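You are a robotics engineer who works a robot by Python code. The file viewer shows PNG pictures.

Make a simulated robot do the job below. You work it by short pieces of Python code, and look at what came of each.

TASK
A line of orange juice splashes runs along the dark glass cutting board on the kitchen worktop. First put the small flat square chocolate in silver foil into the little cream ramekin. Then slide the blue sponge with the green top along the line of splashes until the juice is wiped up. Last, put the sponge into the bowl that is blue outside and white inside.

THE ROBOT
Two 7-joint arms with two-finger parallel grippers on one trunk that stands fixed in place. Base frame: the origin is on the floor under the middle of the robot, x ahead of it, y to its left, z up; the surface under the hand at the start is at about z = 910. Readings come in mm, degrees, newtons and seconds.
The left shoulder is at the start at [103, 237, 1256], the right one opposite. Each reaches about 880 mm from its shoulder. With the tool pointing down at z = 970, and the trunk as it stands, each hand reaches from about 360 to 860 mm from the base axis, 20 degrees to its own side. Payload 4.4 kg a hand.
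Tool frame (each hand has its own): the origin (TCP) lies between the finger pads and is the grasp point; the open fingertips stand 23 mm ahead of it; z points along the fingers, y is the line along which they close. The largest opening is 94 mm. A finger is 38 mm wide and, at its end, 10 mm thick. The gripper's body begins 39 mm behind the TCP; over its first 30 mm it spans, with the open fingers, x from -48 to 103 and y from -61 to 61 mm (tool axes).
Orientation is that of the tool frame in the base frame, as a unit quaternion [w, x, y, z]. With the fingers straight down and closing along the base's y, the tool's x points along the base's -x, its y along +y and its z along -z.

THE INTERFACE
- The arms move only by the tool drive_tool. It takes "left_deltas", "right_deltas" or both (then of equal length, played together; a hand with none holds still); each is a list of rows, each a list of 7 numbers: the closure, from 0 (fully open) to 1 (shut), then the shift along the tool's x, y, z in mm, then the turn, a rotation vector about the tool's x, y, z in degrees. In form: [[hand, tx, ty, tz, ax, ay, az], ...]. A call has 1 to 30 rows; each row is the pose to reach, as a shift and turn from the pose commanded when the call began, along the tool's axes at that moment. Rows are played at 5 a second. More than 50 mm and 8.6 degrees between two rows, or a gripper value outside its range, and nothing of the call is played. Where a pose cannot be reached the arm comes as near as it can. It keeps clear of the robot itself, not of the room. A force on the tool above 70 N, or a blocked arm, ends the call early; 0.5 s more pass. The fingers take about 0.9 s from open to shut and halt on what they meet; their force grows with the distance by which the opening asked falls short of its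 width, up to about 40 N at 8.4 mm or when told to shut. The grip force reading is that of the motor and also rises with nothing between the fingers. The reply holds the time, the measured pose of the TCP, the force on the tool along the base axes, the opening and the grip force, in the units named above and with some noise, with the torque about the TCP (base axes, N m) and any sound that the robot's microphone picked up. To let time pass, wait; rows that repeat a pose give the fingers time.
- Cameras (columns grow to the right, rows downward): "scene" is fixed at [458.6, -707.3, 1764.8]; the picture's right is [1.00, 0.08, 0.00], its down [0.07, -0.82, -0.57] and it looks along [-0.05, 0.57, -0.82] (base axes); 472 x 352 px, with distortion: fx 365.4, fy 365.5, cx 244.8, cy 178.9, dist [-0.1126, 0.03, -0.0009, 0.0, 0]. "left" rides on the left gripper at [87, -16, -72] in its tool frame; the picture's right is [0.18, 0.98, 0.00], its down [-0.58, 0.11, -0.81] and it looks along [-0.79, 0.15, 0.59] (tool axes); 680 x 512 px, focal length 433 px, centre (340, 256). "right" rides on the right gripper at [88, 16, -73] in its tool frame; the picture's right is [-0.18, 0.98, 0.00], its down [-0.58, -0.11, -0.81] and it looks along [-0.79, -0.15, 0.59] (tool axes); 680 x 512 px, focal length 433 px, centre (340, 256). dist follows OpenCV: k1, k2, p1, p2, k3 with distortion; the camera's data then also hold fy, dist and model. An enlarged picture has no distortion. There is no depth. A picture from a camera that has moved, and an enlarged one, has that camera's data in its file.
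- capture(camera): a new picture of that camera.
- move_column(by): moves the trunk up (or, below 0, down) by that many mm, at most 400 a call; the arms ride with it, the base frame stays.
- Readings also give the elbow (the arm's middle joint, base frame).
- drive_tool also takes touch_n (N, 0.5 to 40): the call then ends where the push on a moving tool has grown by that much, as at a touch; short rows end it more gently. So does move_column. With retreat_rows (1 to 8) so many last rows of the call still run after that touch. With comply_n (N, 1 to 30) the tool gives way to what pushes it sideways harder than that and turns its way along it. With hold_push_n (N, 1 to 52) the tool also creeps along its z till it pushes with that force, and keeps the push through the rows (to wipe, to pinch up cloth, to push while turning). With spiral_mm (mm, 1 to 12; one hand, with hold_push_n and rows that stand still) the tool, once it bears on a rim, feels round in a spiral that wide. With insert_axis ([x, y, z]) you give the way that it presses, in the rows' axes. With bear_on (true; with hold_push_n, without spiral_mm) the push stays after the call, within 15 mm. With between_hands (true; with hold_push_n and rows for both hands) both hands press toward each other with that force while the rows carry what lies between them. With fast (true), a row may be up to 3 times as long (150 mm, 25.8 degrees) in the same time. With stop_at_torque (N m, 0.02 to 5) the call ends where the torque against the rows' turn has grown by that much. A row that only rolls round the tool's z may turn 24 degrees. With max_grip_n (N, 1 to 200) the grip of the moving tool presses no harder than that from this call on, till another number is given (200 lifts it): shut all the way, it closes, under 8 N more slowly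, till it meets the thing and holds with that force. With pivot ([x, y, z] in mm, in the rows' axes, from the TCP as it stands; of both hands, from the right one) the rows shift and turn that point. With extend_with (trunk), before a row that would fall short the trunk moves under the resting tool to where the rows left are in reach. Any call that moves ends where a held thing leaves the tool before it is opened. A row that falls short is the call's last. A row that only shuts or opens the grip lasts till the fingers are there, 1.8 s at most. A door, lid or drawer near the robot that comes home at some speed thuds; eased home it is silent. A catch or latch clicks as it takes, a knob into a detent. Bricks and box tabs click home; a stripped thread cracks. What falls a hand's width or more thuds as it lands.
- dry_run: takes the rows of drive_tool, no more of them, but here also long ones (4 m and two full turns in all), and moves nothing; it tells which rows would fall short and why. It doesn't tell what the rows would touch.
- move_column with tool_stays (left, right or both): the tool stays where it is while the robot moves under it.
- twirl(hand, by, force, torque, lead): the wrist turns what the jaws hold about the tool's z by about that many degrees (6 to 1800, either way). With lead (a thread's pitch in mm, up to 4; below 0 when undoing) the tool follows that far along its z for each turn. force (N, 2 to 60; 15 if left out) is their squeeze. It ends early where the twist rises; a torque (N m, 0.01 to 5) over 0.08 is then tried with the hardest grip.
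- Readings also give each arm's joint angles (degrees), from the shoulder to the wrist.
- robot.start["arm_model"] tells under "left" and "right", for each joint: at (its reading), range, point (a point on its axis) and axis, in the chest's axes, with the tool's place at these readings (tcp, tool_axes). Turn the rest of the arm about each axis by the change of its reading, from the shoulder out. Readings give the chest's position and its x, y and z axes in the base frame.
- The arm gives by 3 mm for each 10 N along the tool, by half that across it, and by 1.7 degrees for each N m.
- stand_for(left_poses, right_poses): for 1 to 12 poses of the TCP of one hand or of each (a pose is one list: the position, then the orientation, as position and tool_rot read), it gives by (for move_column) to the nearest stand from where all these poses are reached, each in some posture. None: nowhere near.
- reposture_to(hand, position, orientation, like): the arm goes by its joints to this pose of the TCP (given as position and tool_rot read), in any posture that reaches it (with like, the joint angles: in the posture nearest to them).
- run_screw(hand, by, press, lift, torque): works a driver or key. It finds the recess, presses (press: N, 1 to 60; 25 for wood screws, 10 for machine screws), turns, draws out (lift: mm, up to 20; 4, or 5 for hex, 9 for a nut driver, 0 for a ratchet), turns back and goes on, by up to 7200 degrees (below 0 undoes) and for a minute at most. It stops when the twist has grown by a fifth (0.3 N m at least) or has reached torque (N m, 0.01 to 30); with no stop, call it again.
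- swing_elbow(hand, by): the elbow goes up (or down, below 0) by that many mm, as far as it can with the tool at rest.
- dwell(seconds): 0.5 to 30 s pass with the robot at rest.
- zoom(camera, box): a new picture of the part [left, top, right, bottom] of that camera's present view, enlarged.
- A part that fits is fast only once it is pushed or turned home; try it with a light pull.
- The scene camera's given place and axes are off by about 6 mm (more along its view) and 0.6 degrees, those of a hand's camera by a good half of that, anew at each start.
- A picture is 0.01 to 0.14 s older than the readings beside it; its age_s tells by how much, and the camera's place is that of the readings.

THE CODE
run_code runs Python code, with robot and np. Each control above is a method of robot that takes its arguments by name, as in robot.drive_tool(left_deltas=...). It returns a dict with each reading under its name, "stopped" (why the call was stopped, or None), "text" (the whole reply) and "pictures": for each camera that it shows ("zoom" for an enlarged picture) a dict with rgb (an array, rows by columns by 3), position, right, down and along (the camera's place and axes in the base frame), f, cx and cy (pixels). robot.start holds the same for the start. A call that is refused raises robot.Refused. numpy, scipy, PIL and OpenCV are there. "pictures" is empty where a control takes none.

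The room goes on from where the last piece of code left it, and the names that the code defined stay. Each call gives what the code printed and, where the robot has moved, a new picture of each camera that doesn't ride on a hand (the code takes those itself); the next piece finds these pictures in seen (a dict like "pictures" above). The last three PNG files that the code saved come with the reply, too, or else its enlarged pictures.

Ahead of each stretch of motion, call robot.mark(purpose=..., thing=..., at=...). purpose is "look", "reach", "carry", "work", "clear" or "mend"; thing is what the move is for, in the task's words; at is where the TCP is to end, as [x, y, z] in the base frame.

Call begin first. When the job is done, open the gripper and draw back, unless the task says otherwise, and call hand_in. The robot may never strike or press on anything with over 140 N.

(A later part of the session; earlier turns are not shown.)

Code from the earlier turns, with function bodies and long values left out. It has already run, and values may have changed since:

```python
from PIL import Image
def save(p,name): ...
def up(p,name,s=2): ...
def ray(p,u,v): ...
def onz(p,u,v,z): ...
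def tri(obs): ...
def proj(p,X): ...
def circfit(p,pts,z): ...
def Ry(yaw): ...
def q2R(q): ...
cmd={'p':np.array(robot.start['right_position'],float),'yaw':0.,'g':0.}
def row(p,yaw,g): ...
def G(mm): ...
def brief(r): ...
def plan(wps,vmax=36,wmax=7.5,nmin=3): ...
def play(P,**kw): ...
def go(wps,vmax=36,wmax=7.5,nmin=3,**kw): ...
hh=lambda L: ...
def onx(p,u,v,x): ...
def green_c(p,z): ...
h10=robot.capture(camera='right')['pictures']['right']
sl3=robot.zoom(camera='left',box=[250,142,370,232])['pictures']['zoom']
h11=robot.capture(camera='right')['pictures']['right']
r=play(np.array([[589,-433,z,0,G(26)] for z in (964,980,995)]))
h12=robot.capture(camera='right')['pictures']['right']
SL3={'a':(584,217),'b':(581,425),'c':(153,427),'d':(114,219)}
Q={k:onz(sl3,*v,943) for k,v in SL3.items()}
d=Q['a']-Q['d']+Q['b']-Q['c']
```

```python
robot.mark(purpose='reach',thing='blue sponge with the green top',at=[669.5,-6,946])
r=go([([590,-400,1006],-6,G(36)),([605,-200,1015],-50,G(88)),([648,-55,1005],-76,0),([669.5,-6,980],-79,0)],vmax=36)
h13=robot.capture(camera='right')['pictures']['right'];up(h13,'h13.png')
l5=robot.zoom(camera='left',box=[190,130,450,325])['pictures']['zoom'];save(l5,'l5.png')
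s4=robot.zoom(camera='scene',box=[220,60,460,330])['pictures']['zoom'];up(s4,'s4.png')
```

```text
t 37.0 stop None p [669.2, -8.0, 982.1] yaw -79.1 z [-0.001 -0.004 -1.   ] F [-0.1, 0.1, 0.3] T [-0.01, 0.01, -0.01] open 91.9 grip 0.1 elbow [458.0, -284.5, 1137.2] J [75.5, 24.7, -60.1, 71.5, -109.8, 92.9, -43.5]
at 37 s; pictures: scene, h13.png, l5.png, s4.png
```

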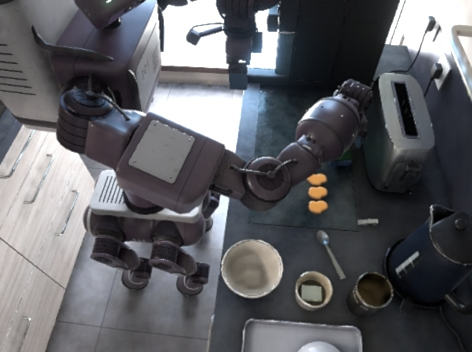

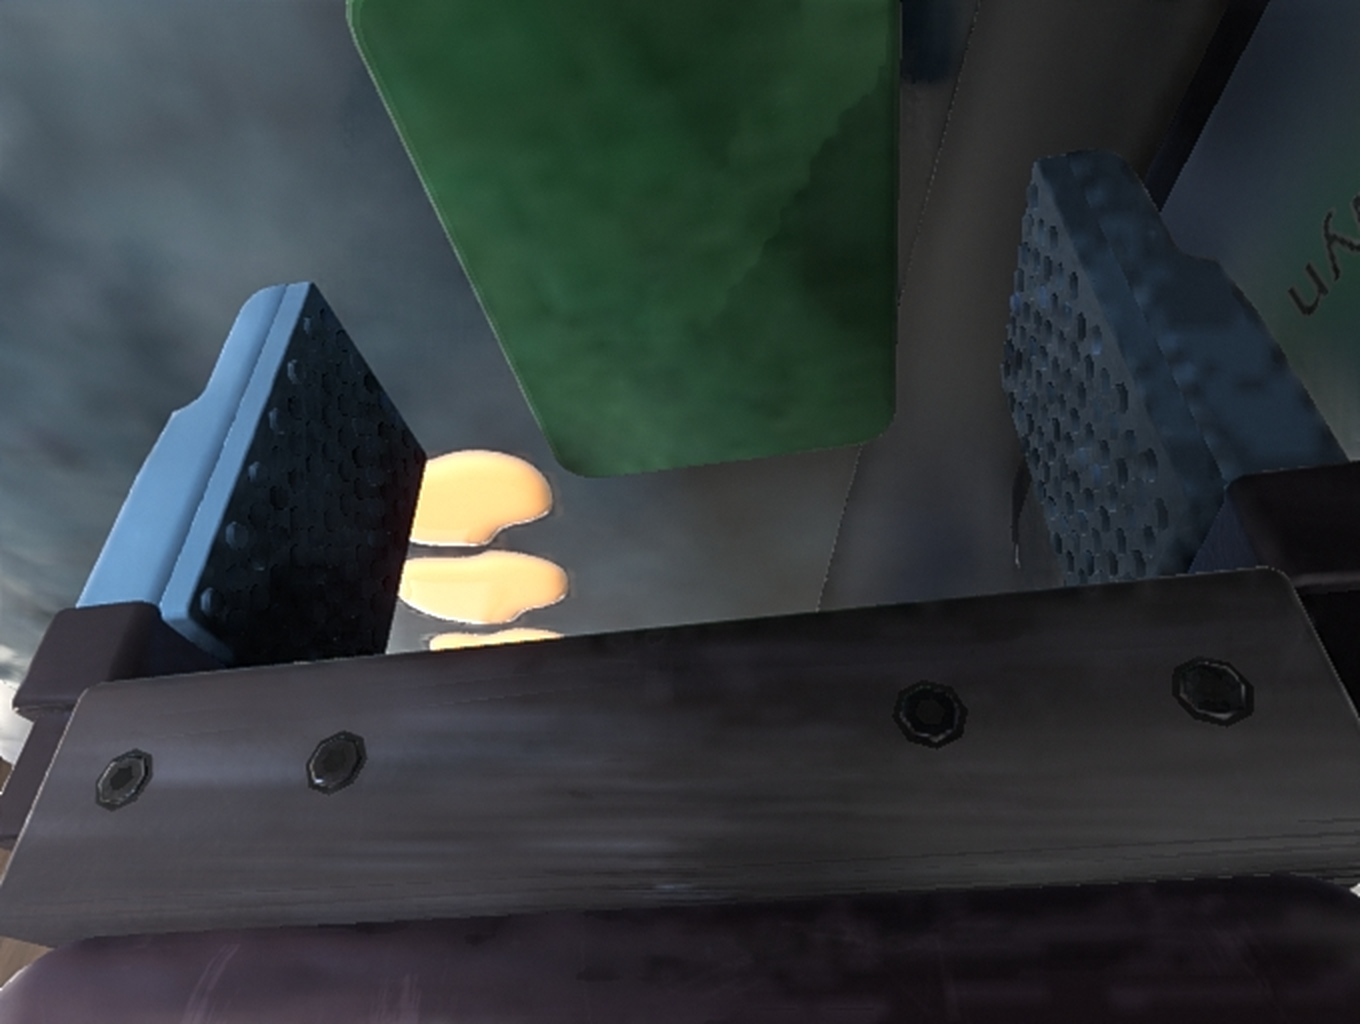

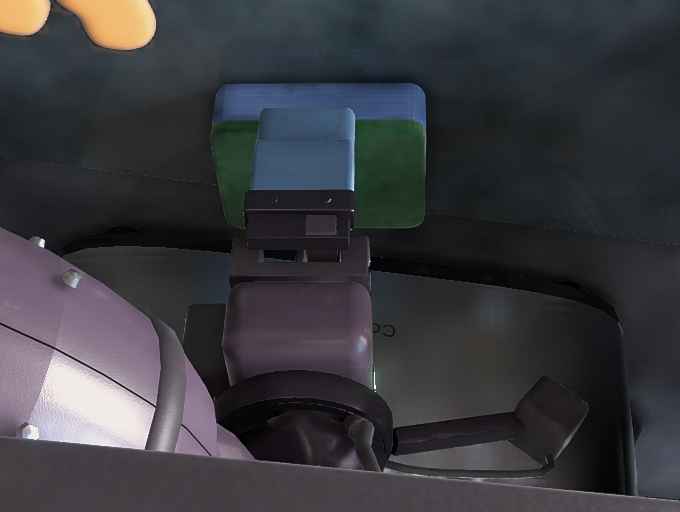

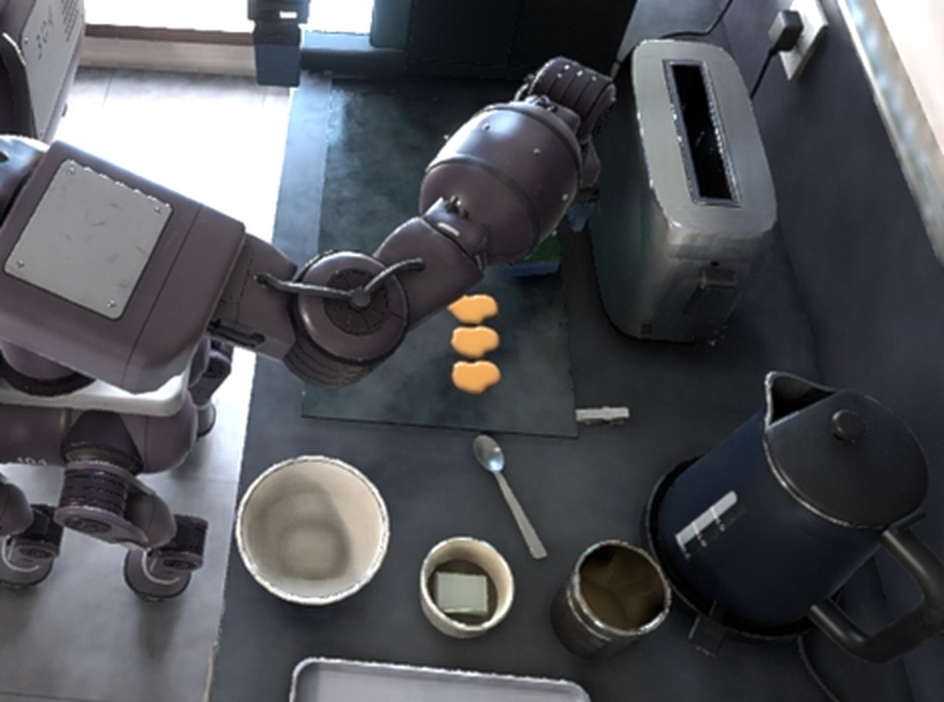

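```python
c_=onz(h13,570/2,481/2,943);d_=onz(h13,895/2,440/2,943);e_=onz(h13,352/2,40/2,943);f_=onz(h13,901/2,5/2,943)
ax=(e_-c_)/np.linalg.norm(e_-c_)+(f_-d_)/np.linalg.norm(f_-d_);ax/=np.linalg.norm(ax)
cen=(c_+d_)/2+ax*46.5
print(c_,d_,np.linalg.norm(c_-d_),np.degrees(np.arctan2(ax[1],ax[0])),cen)
print('juice right edges',onz(h13,552/2,497/2,914),onz(h13,568/2,582/2,914),onz(h13,480/2,450/2,914))
assert np.linalg.norm(cen[:2]-[669.5,-6])<5
robot.mark(purpose='reach',thing='blue sponge with the green top',at=[float(cen[0]),float(cen[1]),946])
r=go([([cen[0],cen[1]-0.5,946],-79,0)],vmax=14)
if not r['stopped'] and np.linalg.norm(r['right_ft_force'])<3:
    r=play(np.array([[*cmd['p'],-79,1.]]),max_grip_n=25)
h14=robot.capture(camera='right')['pictures']['right'];save(h14,'h14.png')
l6=robot.zoom(camera='left',box=[190,130,450,325])['pictures']['zoom'];save(l6,'l6.png')
```

```text
[646.18331333 -58.56694586 943.        ] [710.21682899 -45.26744714 943.        ] 65.40005958557934 101.52627660917639 [668.90856578  -6.35495415 943.        ]
juice right edges [ 634.99902384 -102.54620569  914.        ] [ 635.02485851 -145.76110683  914.        ] [619.33097457 -83.31767786 914.        ]
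t 38.3 stop None p [669.1, -9.5, 945.7] yaw -79.1 z [-0.001 -0.004 -1.   ] F [1.1, 0.3, -0.1] T [-0.03, -0.03, -0.01] open 91.9 grip 0.0 elbow [454.5, -281.5, 1121.0] J [72.9, 23.5, -60.5, 69.9, -112.3, 90.7, -44.6]
t 41.5 stop None p [668.3, -9.8, 946.8] yaw -79.1 z [-0.001 -0.004 -1.   ] F [0.8, 0.1, 2.6] T [0.0, -0.02, 0.0] open 32.1 grip 15.6 elbow [453.9, -282.0, 1118.8] J [72.9, 23.6, -60.5, 69.8, -112.2, 90.7, -44.7]
at 42 s; pictures: scene, h14.png, l6.png
```

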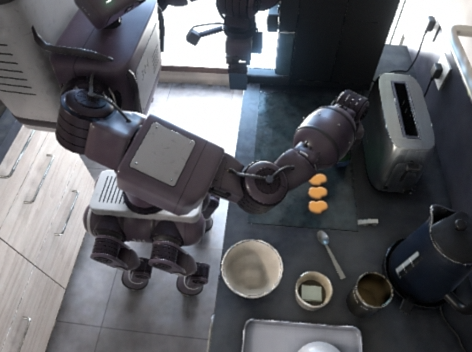

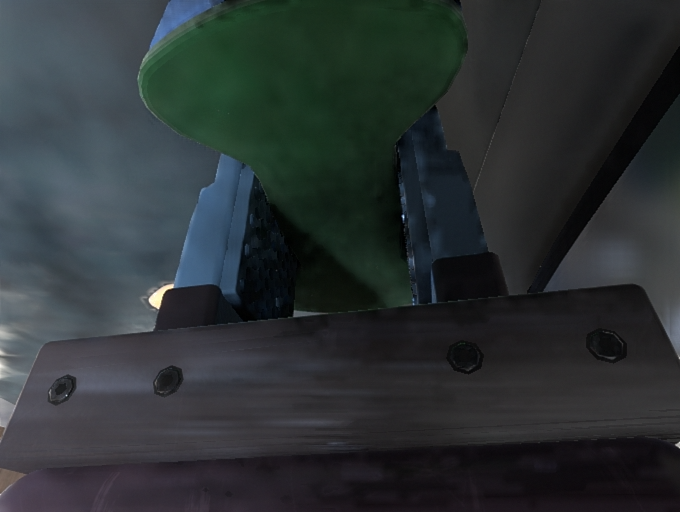

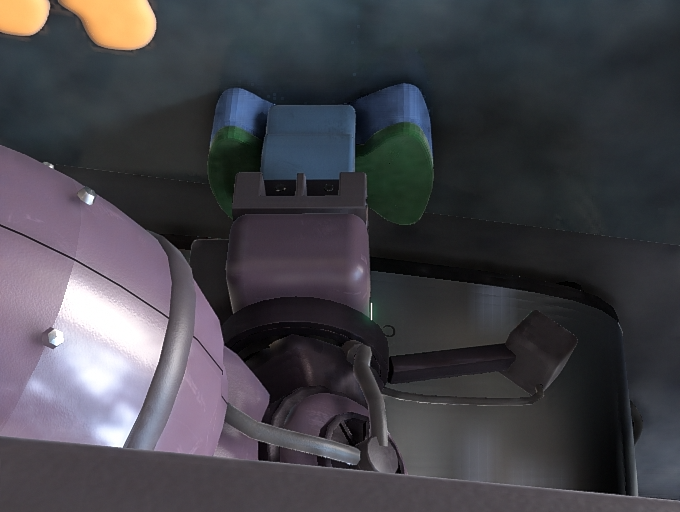

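```python
gs=G(47);cmd['g']=gs
robot.mark(purpose='carry',thing='blue sponge with the green top',at=[611,-40,950])
r=go([([663,-10,959],-78,gs),([630,-22,964],-55,gs),([612,-38,958],-8,gs),([611,-40,950],0,gs)],vmax=16,wmax=8)
h15=robot.capture(camera='right')['pictures']['right'];save(h15,'h15.png')
l7=robot.zoom(camera='left',box=[110,60,370,255])['pictures']['zoom'];save(l7,'l7.png')
```

```text
t 44.6 stop None p [610.4, -42.5, 950.5] yaw 0.1 z [ 0.    -0.002 -1.   ] F [-0.1, -0.5, 0.3] T [0.02, 0.01, 0.0] open 48.9 grip 7.6 elbow [447.5, -346.7, 1136.1] J [72.6, 34.1, -67.7, 87.9, -106.7, 87.5, -113.8]
at 45 s; pictures: scene, h15.png, l7.png
```

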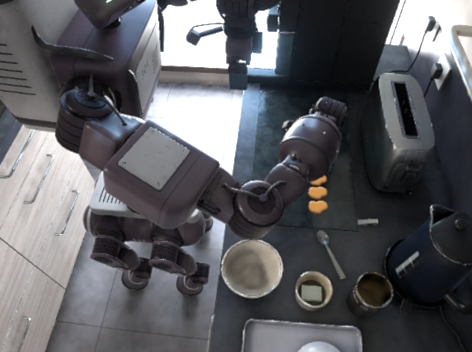

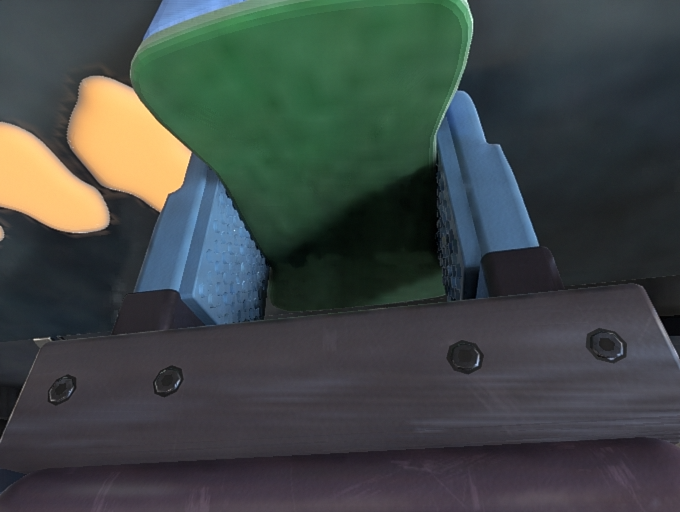

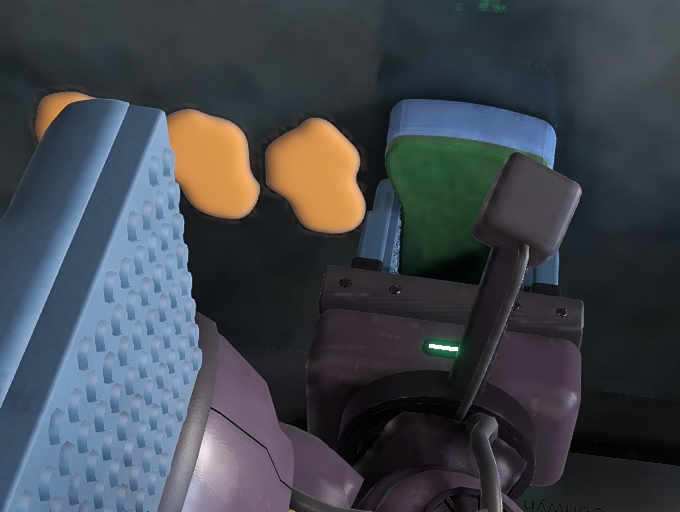

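```python
robot.mark(purpose='work',thing='line of orange juice splashes',at=[611,-217,943])
r=play(np.array([[611,-41,947,0,gs],[611,-43,944.5,0,gs]]))
r=go([([611,-217,944.5],0,gs)],vmax=7.5,hold_push_n=5)
print(r['text'].splitlines()[-2:])
cmd['p'][2]=r['right_position'][2]-0.3*r['right_ft_force'][2]
h16=robot.capture(camera='right')['pictures']['right'];up(h16,'h16.png')
l8=robot.zoom(camera='left',box=[30,20,330,245])['pictures']['zoom'];up(l8,'l8.png')
```

```text
t 45.4 stop None p [612.0, -45.3, 945.9] yaw 0.0 z [ 0.002  0.    -1.   ] F [-0.7, 1.8, 3.6] T [0.03, -0.01, -0.01] open 48.9 grip 7.5 elbow [446.9, -346.3, 1135.7] J [72.2, 34.2, -67.8, 87.7, -106.9, 87.1, -114.0]
t 50.9 stop None p [611.0, -217.7, 944.2] yaw 0.0 z [ 0.004  0.004 -1.   ] F [0.2, 2.4, 4.9] T [0.06, 0.02, -0.02] open 48.9 grip 7.7 elbow [381.5, -474.5, 1159.5] J [65.2, 55.1, -65.5, 95.9, -103.3, 82.4, -126.7]
['chest position: [58.2, 0.6, 1235.7]', 'chest axes: [[0.9938, 0.0, -0.1113], [0.0, 1.0, -0.0001], [0.1113, 0.0001, 0.9938]]']
at 51 s; pictures: scene, h16.png, l8.png
```

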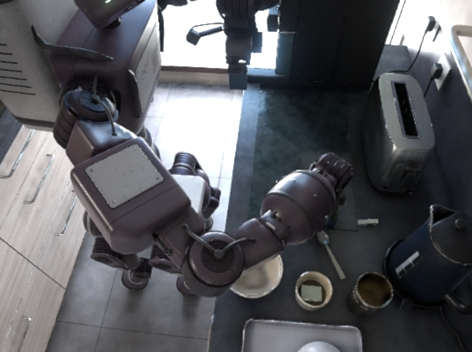

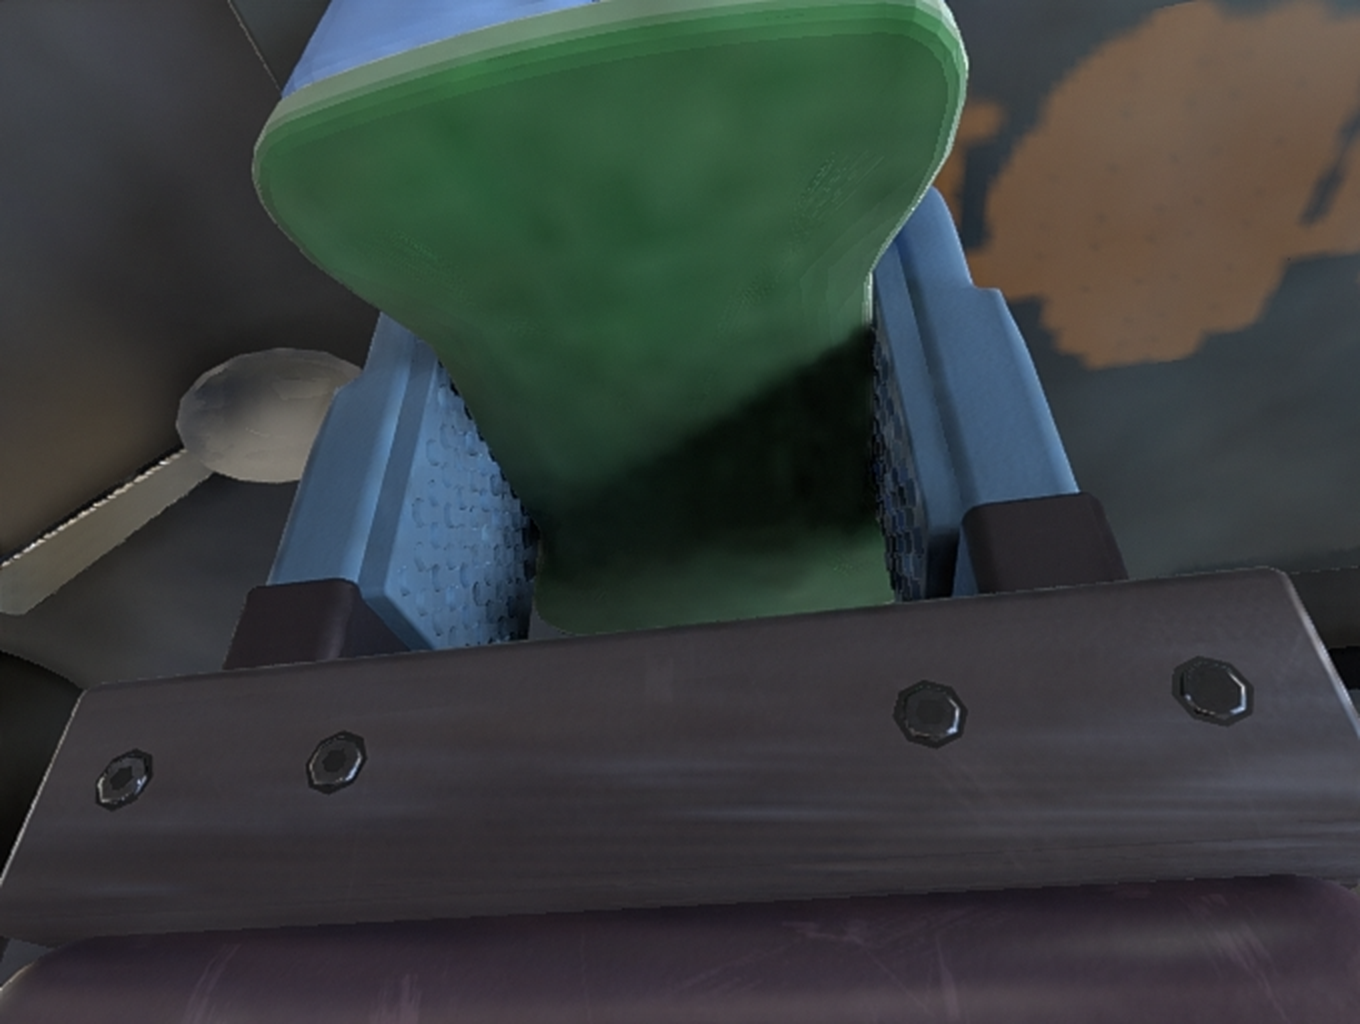

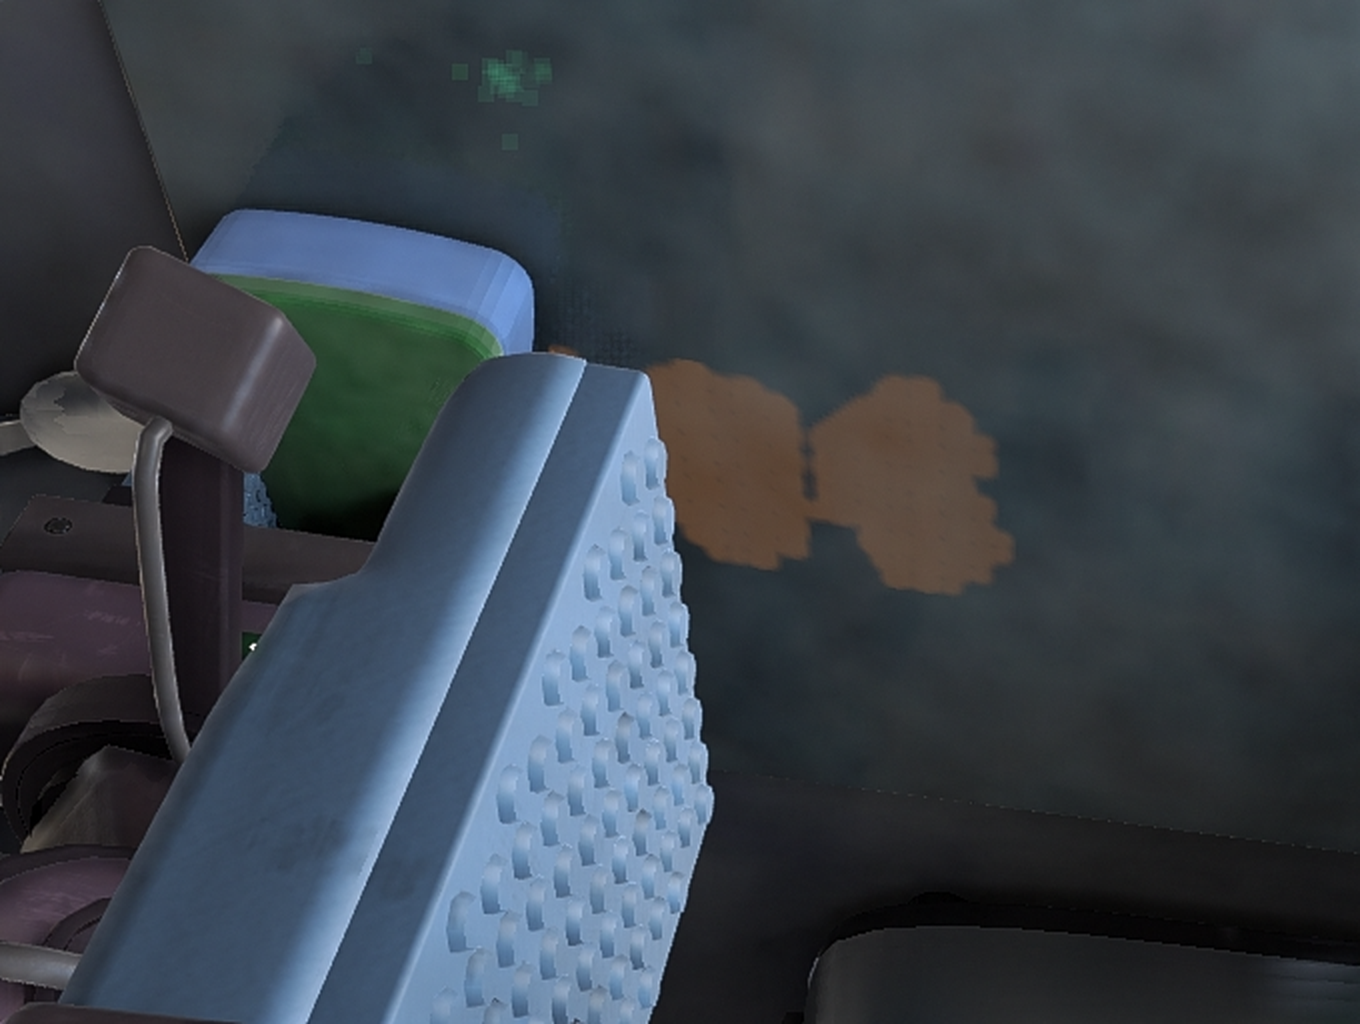

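```python
robot.mark(purpose='work',thing='line of orange juice splashes',at=[611,-50,943])
r=go([([611,-50,cmd['p'][2]],0,gs)],vmax=7.5,hold_push_n=7)
cmd['p'][2]=r['right_position'][2]-0.3*r['right_ft_force'][2]
h17=robot.capture(camera='right')['pictures']['right'];up(h17,'h17.png')
l9=robot.zoom(camera='left',box=[30,20,330,245])['pictures']['zoom'];up(l9,'l9.png')
```

```text
t 56.4 stop None p [611.7, -53.4, 942.6] yaw -0.1 z [ 0.002 -0.002 -1.   ] F [1.3, -3.5, 7.8] T [-0.13, -0.01, -0.01] open 49.2 grip 8.1 elbow [444.8, -357.3, 1138.0] J [72.5, 35.3, -69.0, 88.1, -106.4, 86.2, -114.1]
at 56 s; pictures: scene, h17.png, l9.png
```

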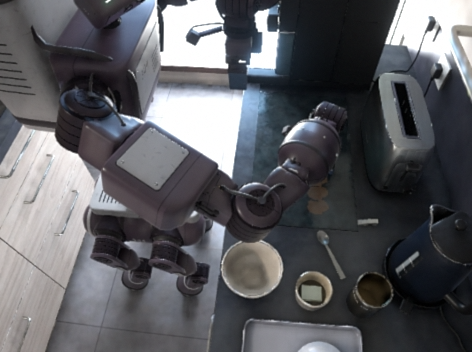

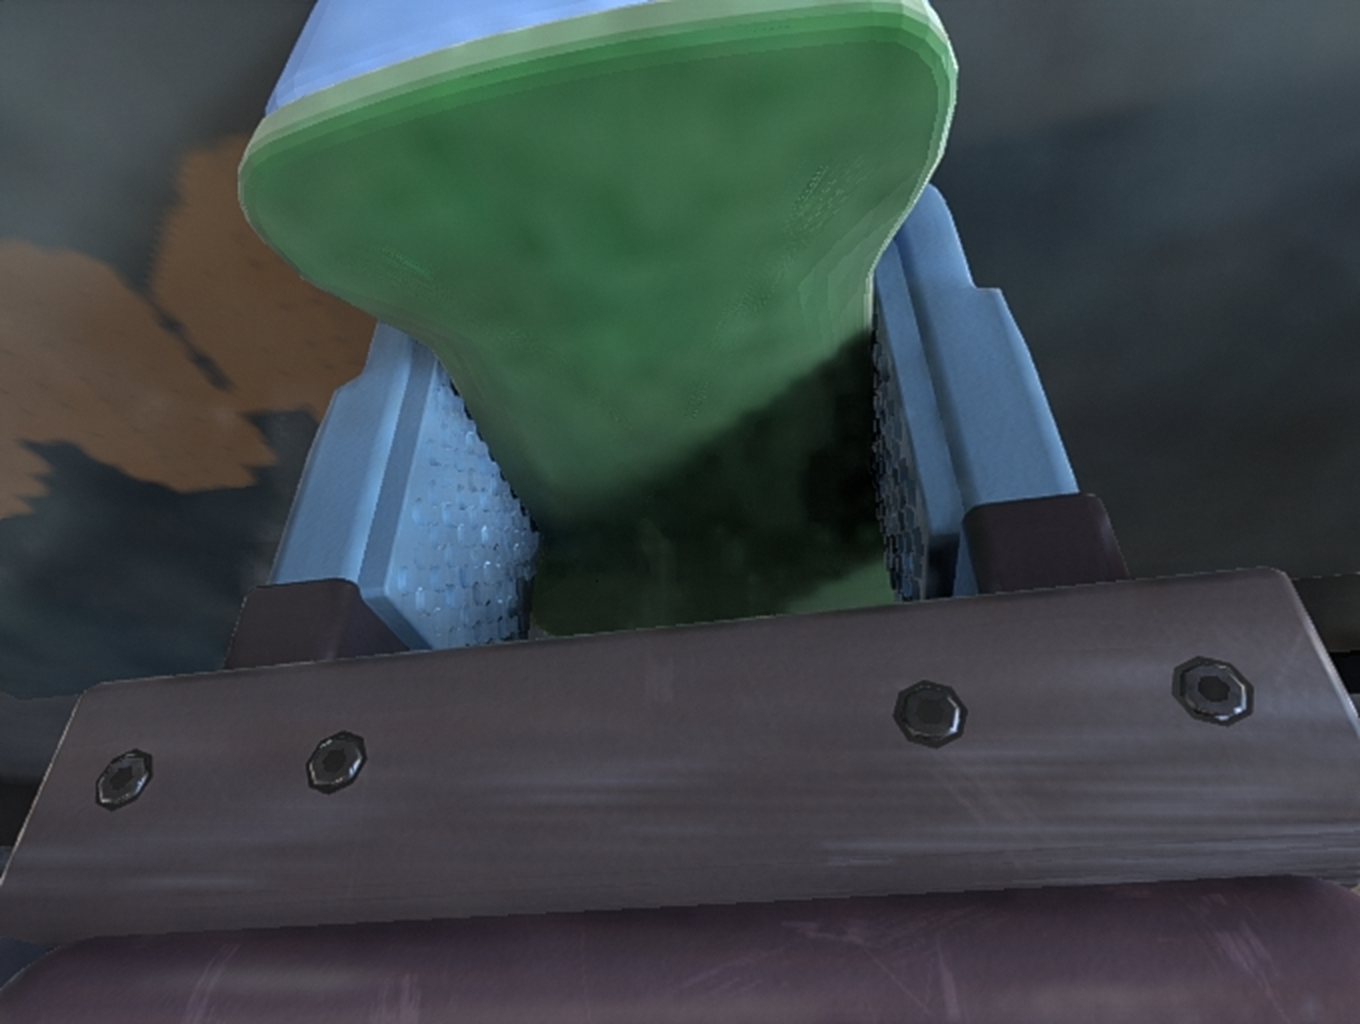

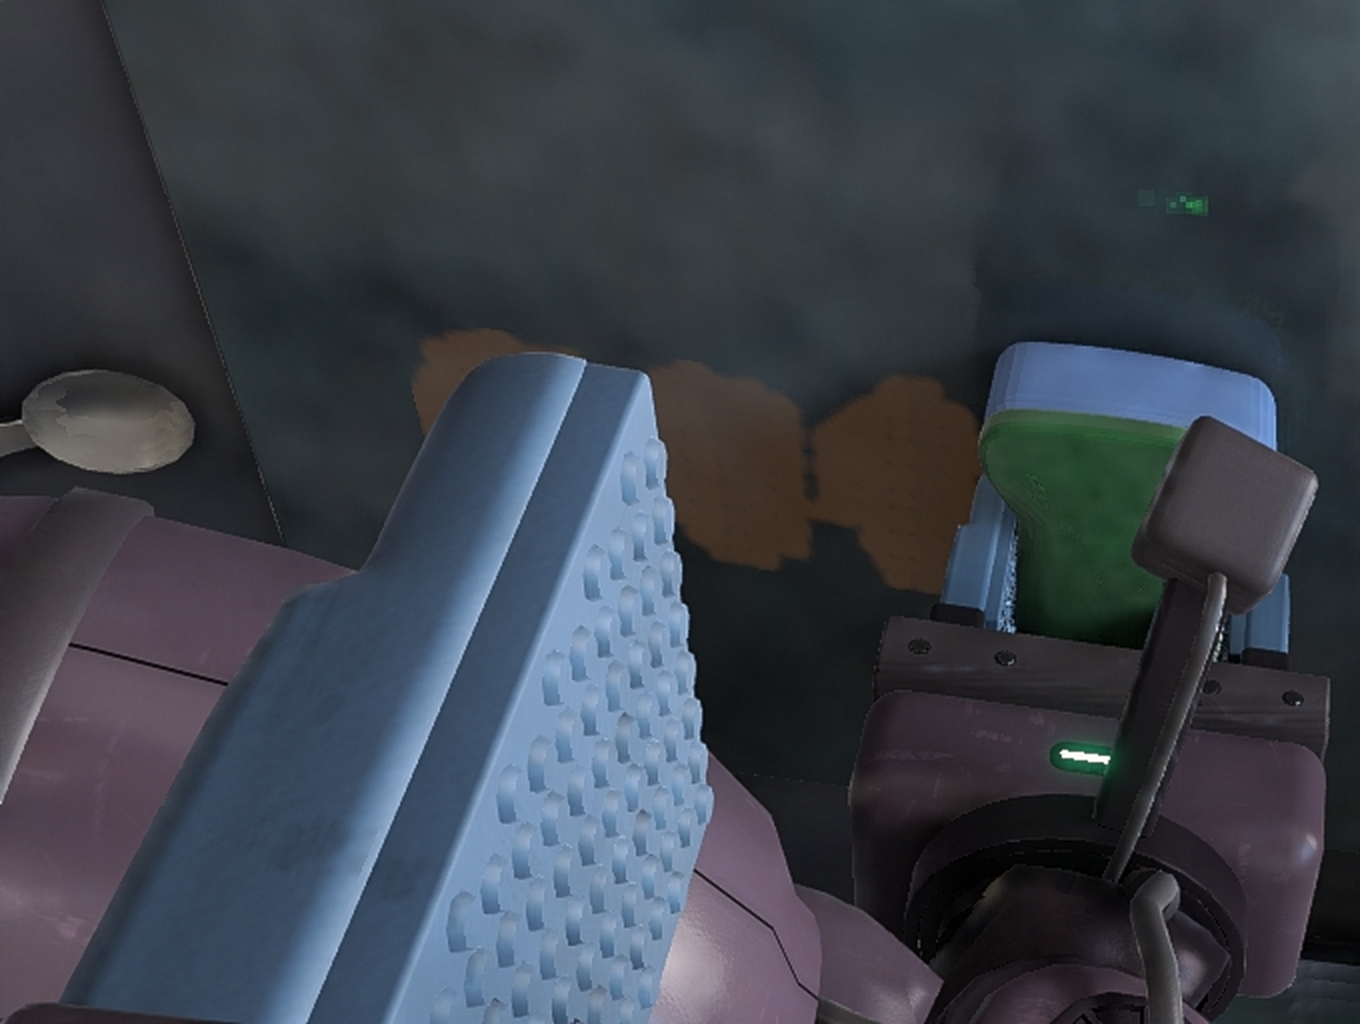

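```python
def film(p,pts=((600,-110),(620,-105),(600,-140),(620,-142),(590,-203),(565,-140),(652,-125))):
    im=np.asarray(p['rgb']).astype(float);out=[]
    for x,y in pts:
        u,v=proj(p,[x,y,914]).astype(int);c=im[v-4:v+5,u-4:u+5].reshape(-1,3).mean(0);out.append(tuple(int(a) for a in c.round()))
    return out
print(film(l8));print(film(l9))
def strokes(ys,push,v=14,x=611):
    p0=cmd['p'].copy();Ps=[]
    for y in ys:
        P=plan([([x,y,p0[2]],0,cmd['g'])],vmax=v);Ps.append(P);cmd['p']=P[-1][:3].copy()
    cmd['p']=p0;P=np.vstack(Ps);print(len(P))
    r=play(P,hold_push_n=push)
    cmd['p'][2]=r['right_position'][2]-0.3*r['right_ft_force'][2]
    return r
robot.mark(purpose='work',thing='line of orange juice splashes',at=[611,-50,941])
r=strokes([-222,-50],10)
h18=robot.capture(camera='right')['pictures']['right'];save(h18,'h18.png')
l10=robot.zoom(camera='left',box=[30,20,330,245])['pictures']['zoom'];up(l10,'l10.png');print(film(l10))
```

```text
[(93, 74, 61), (93, 75, 64), (93, 73, 60), (92, 70, 56), (46, 74, 51), (55, 64, 69), (42, 49, 54)]
[(63, 47, 35), (62, 45, 34), (65, 53, 45), (63, 49, 40), (73, 59, 49), (51, 58, 62), (24, 27, 29)]
30
t 62.7 stop None p [612.7, -55.1, 940.6] yaw -0.1 z [ 0.002 -0.006 -1.   ] F [-0.4, -5.0, 9.9] T [-0.17, 0.05, 0.0] open 49.2 grip 8.1 elbow [442.1, -353.1, 1137.8] J [72.9, 35.5, -70.0, 87.9, -106.0, 85.4, -114.1]
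[(45, 38, 33), (44, 37, 34), (57, 52, 50), (53, 46, 42), (53, 49, 48), (54, 61, 65), (27, 30, 33)]
at 63 s; pictures: scene, h18.png, l10.png
```

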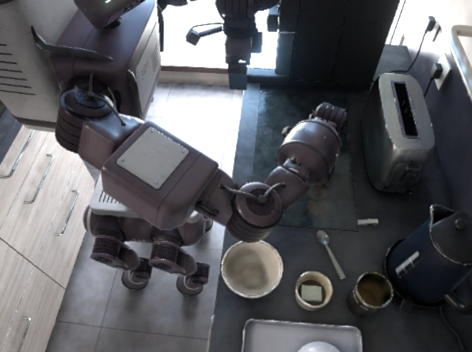

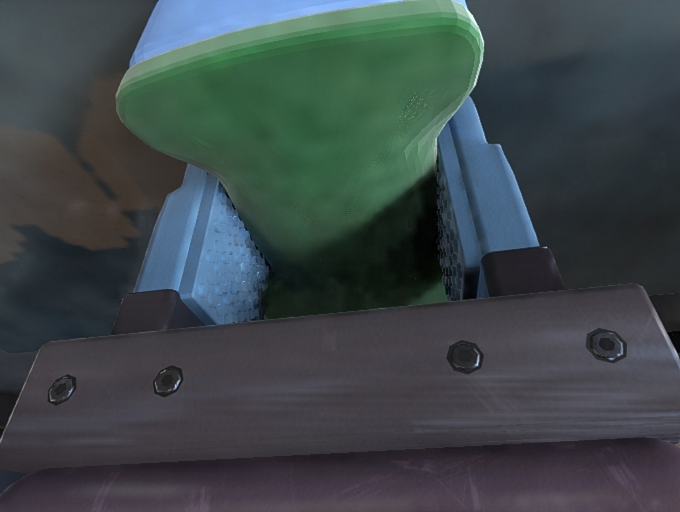

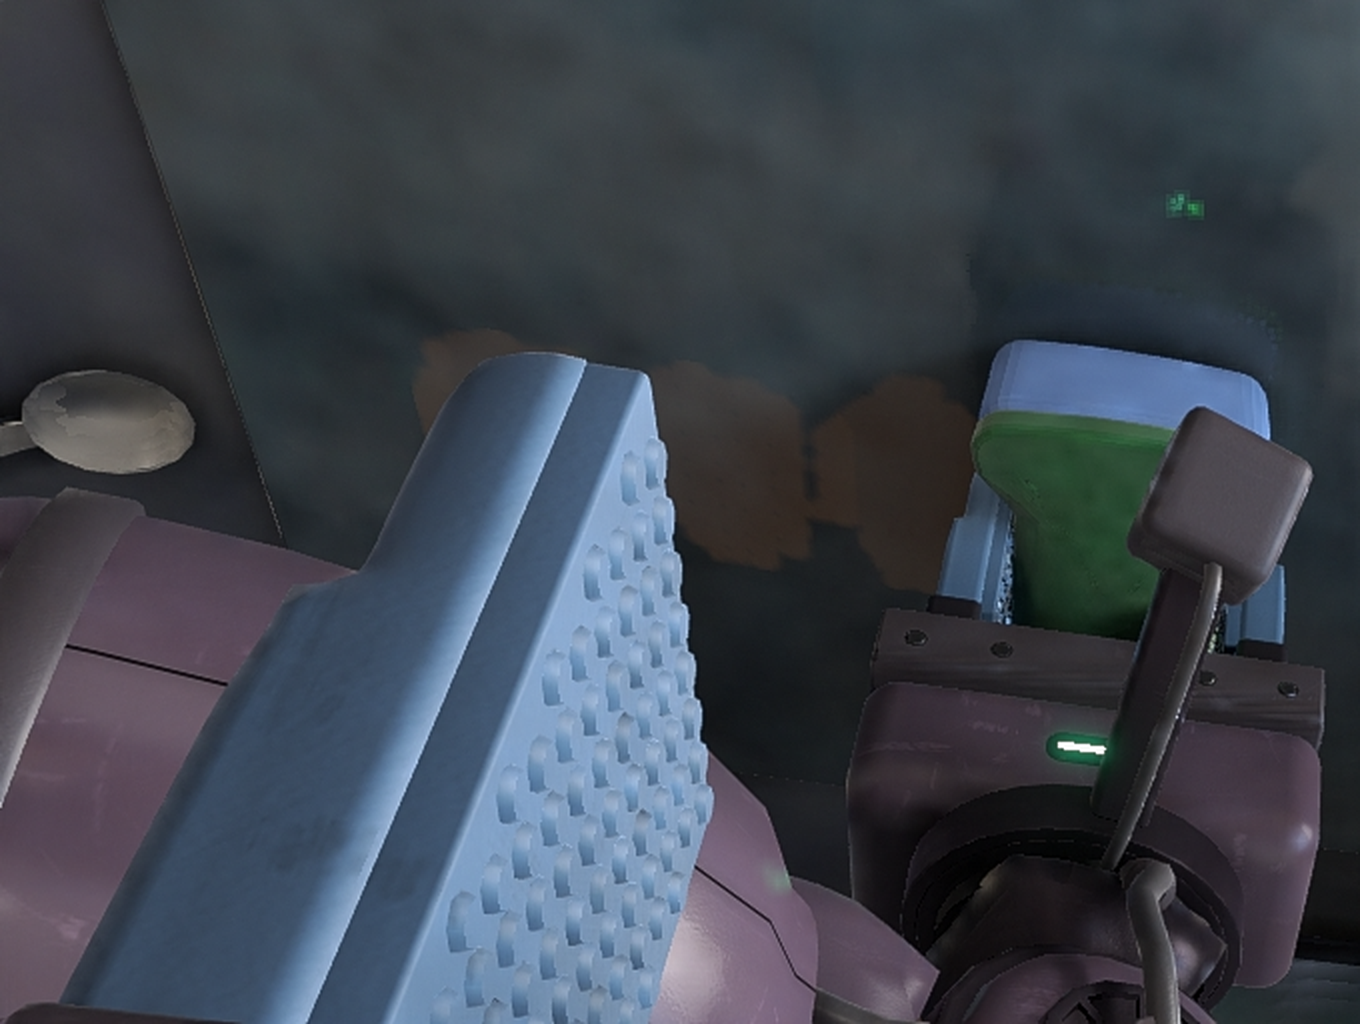

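```python
robot.mark(purpose='work',thing='line of orange juice splashes',at=[611,-50,941])
r=strokes([-224,-50],10)
h19=robot.capture(camera='right')['pictures']['right'];save(h19,'h19.png')
l11=robot.zoom(camera='left',box=[30,20,330,245])['pictures']['zoom'];up(l11,'l11.png');print(film(l11))
s5=robot.zoom(camera='scene',box=[270,160,390,250])['pictures']['zoom'];up(s5,'s5.png')
```

```text
30
t 69.0 stop None p [612.0, -54.8, 940.0] yaw -0.2 z [-0.    -0.004 -1.   ] F [-0.1, -3.9, 9.5] T [-0.17, 0.02, -0.01] open 49.2 grip 7.9 elbow [442.1, -356.0, 1142.7] J [73.3, 35.6, -70.8, 87.9, -105.5, 84.7, -113.9]
[(33, 30, 29), (32, 29, 29), (41, 43, 46), (37, 37, 38), (38, 40, 43), (49, 56, 59), (25, 28, 30)]
at 69 s; pictures: scene, h19.png, l11.png, s5.png
```

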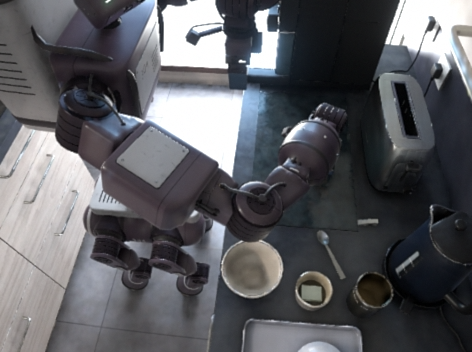

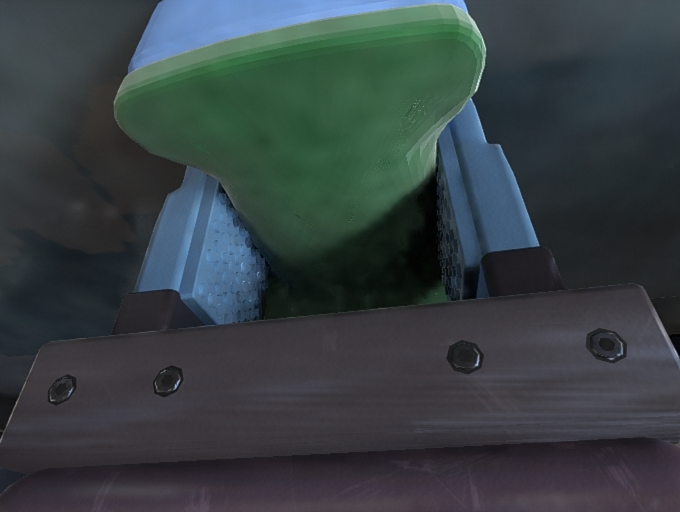

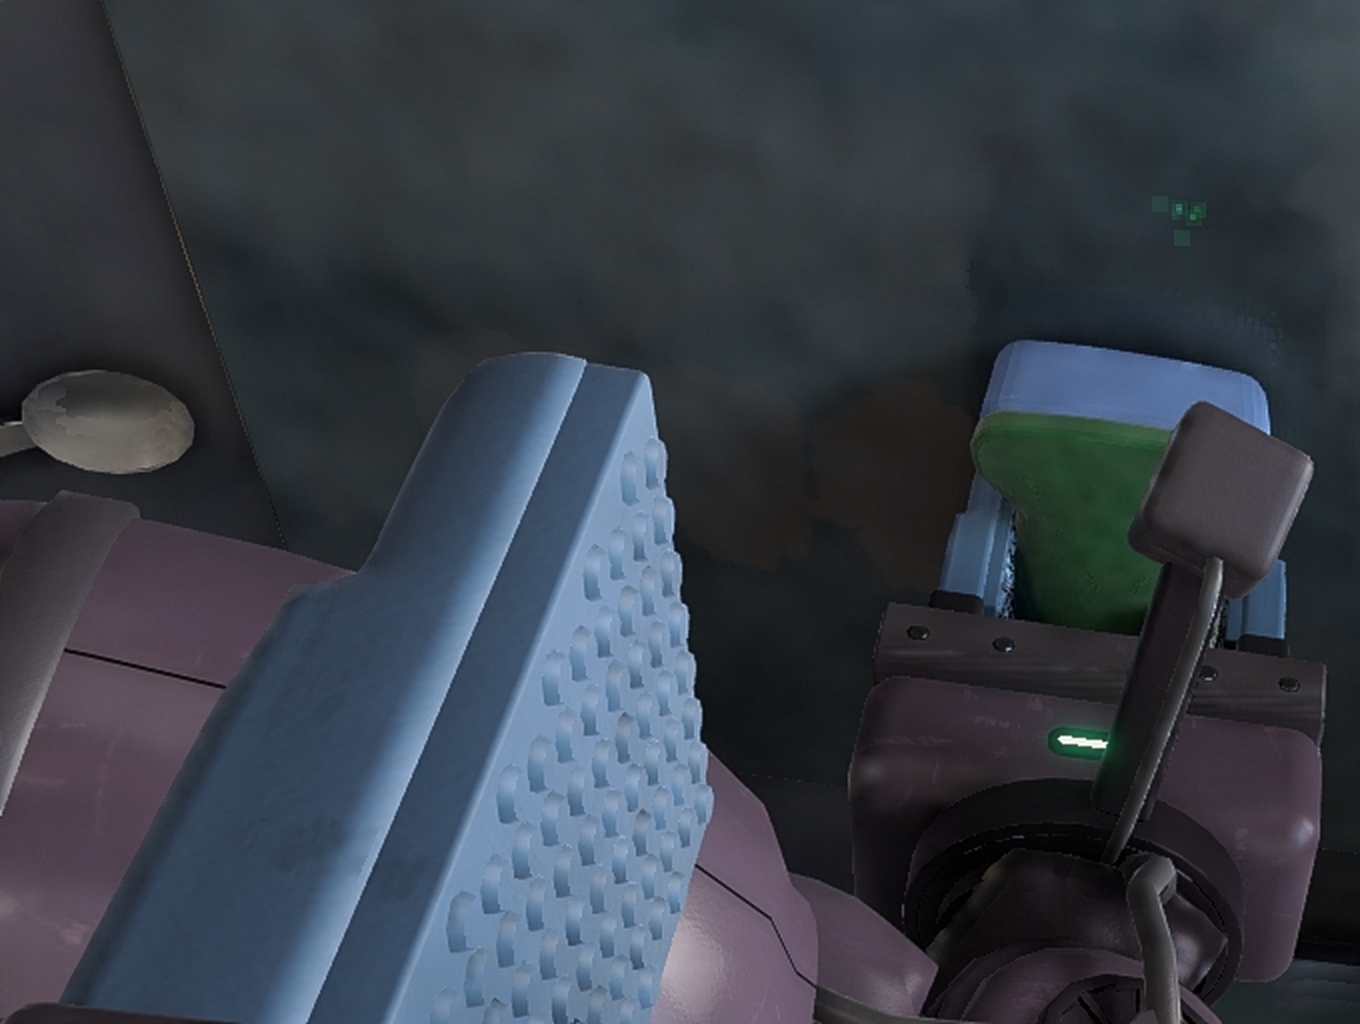

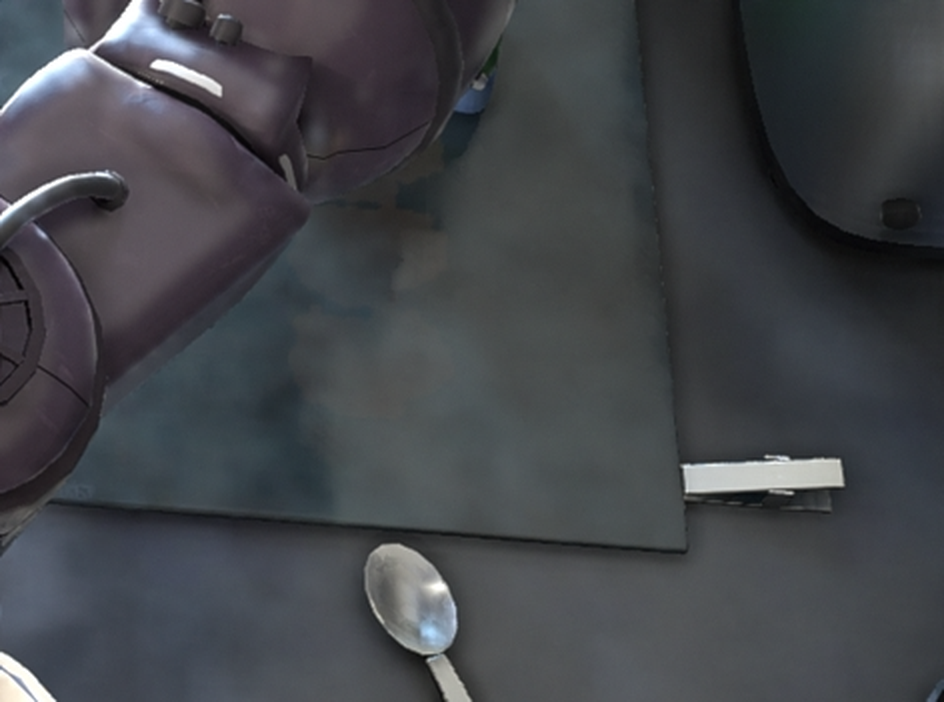

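```python
robot.mark(purpose='work',thing='line of orange juice splashes',at=[611,-48,941])
r=strokes([-222,-48],9.5)
h20=robot.capture(camera='right')['pictures']['right'];save(h20,'h20.png')
l12=robot.zoom(camera='left',box=[30,20,330,245])['pictures']['zoom'];print(film(l12))
def boost(p,name,g=2.2):
    im=Image.fromarray(np.clip(np.asarray(p['rgb']).astype(float)*g,0,255).astype(np.uint8));im.resize((im.width*2,im.height*2),Image.LANCZOS).save(name)
boost(l12,'l12.png')
s6=robot.zoom(camera='scene',box=[270,160,390,250])['pictures']['zoom'];boost(s6,'s6.png',1.5)
```

```text
30
t 75.4 stop None p [611.3, -51.4, 938.0] yaw -0.2 z [-0.    -0.004 -1.   ] F [0.6, -3.4, 7.5] T [-0.13, 0.04, 0.0] open 48.9 grip 7.7 elbow [444.9, -352.4, 1144.0] J [73.8, 35.5, -71.6, 87.7, -105.1, 84.1, -113.7]
[(31, 32, 35), (29, 32, 36), (43, 51, 57), (38, 43, 47), (40, 47, 52), (60, 67, 71), (32, 36, 38)]
at 75 s; pictures: scene, h20.png, l12.png, s6.png
```

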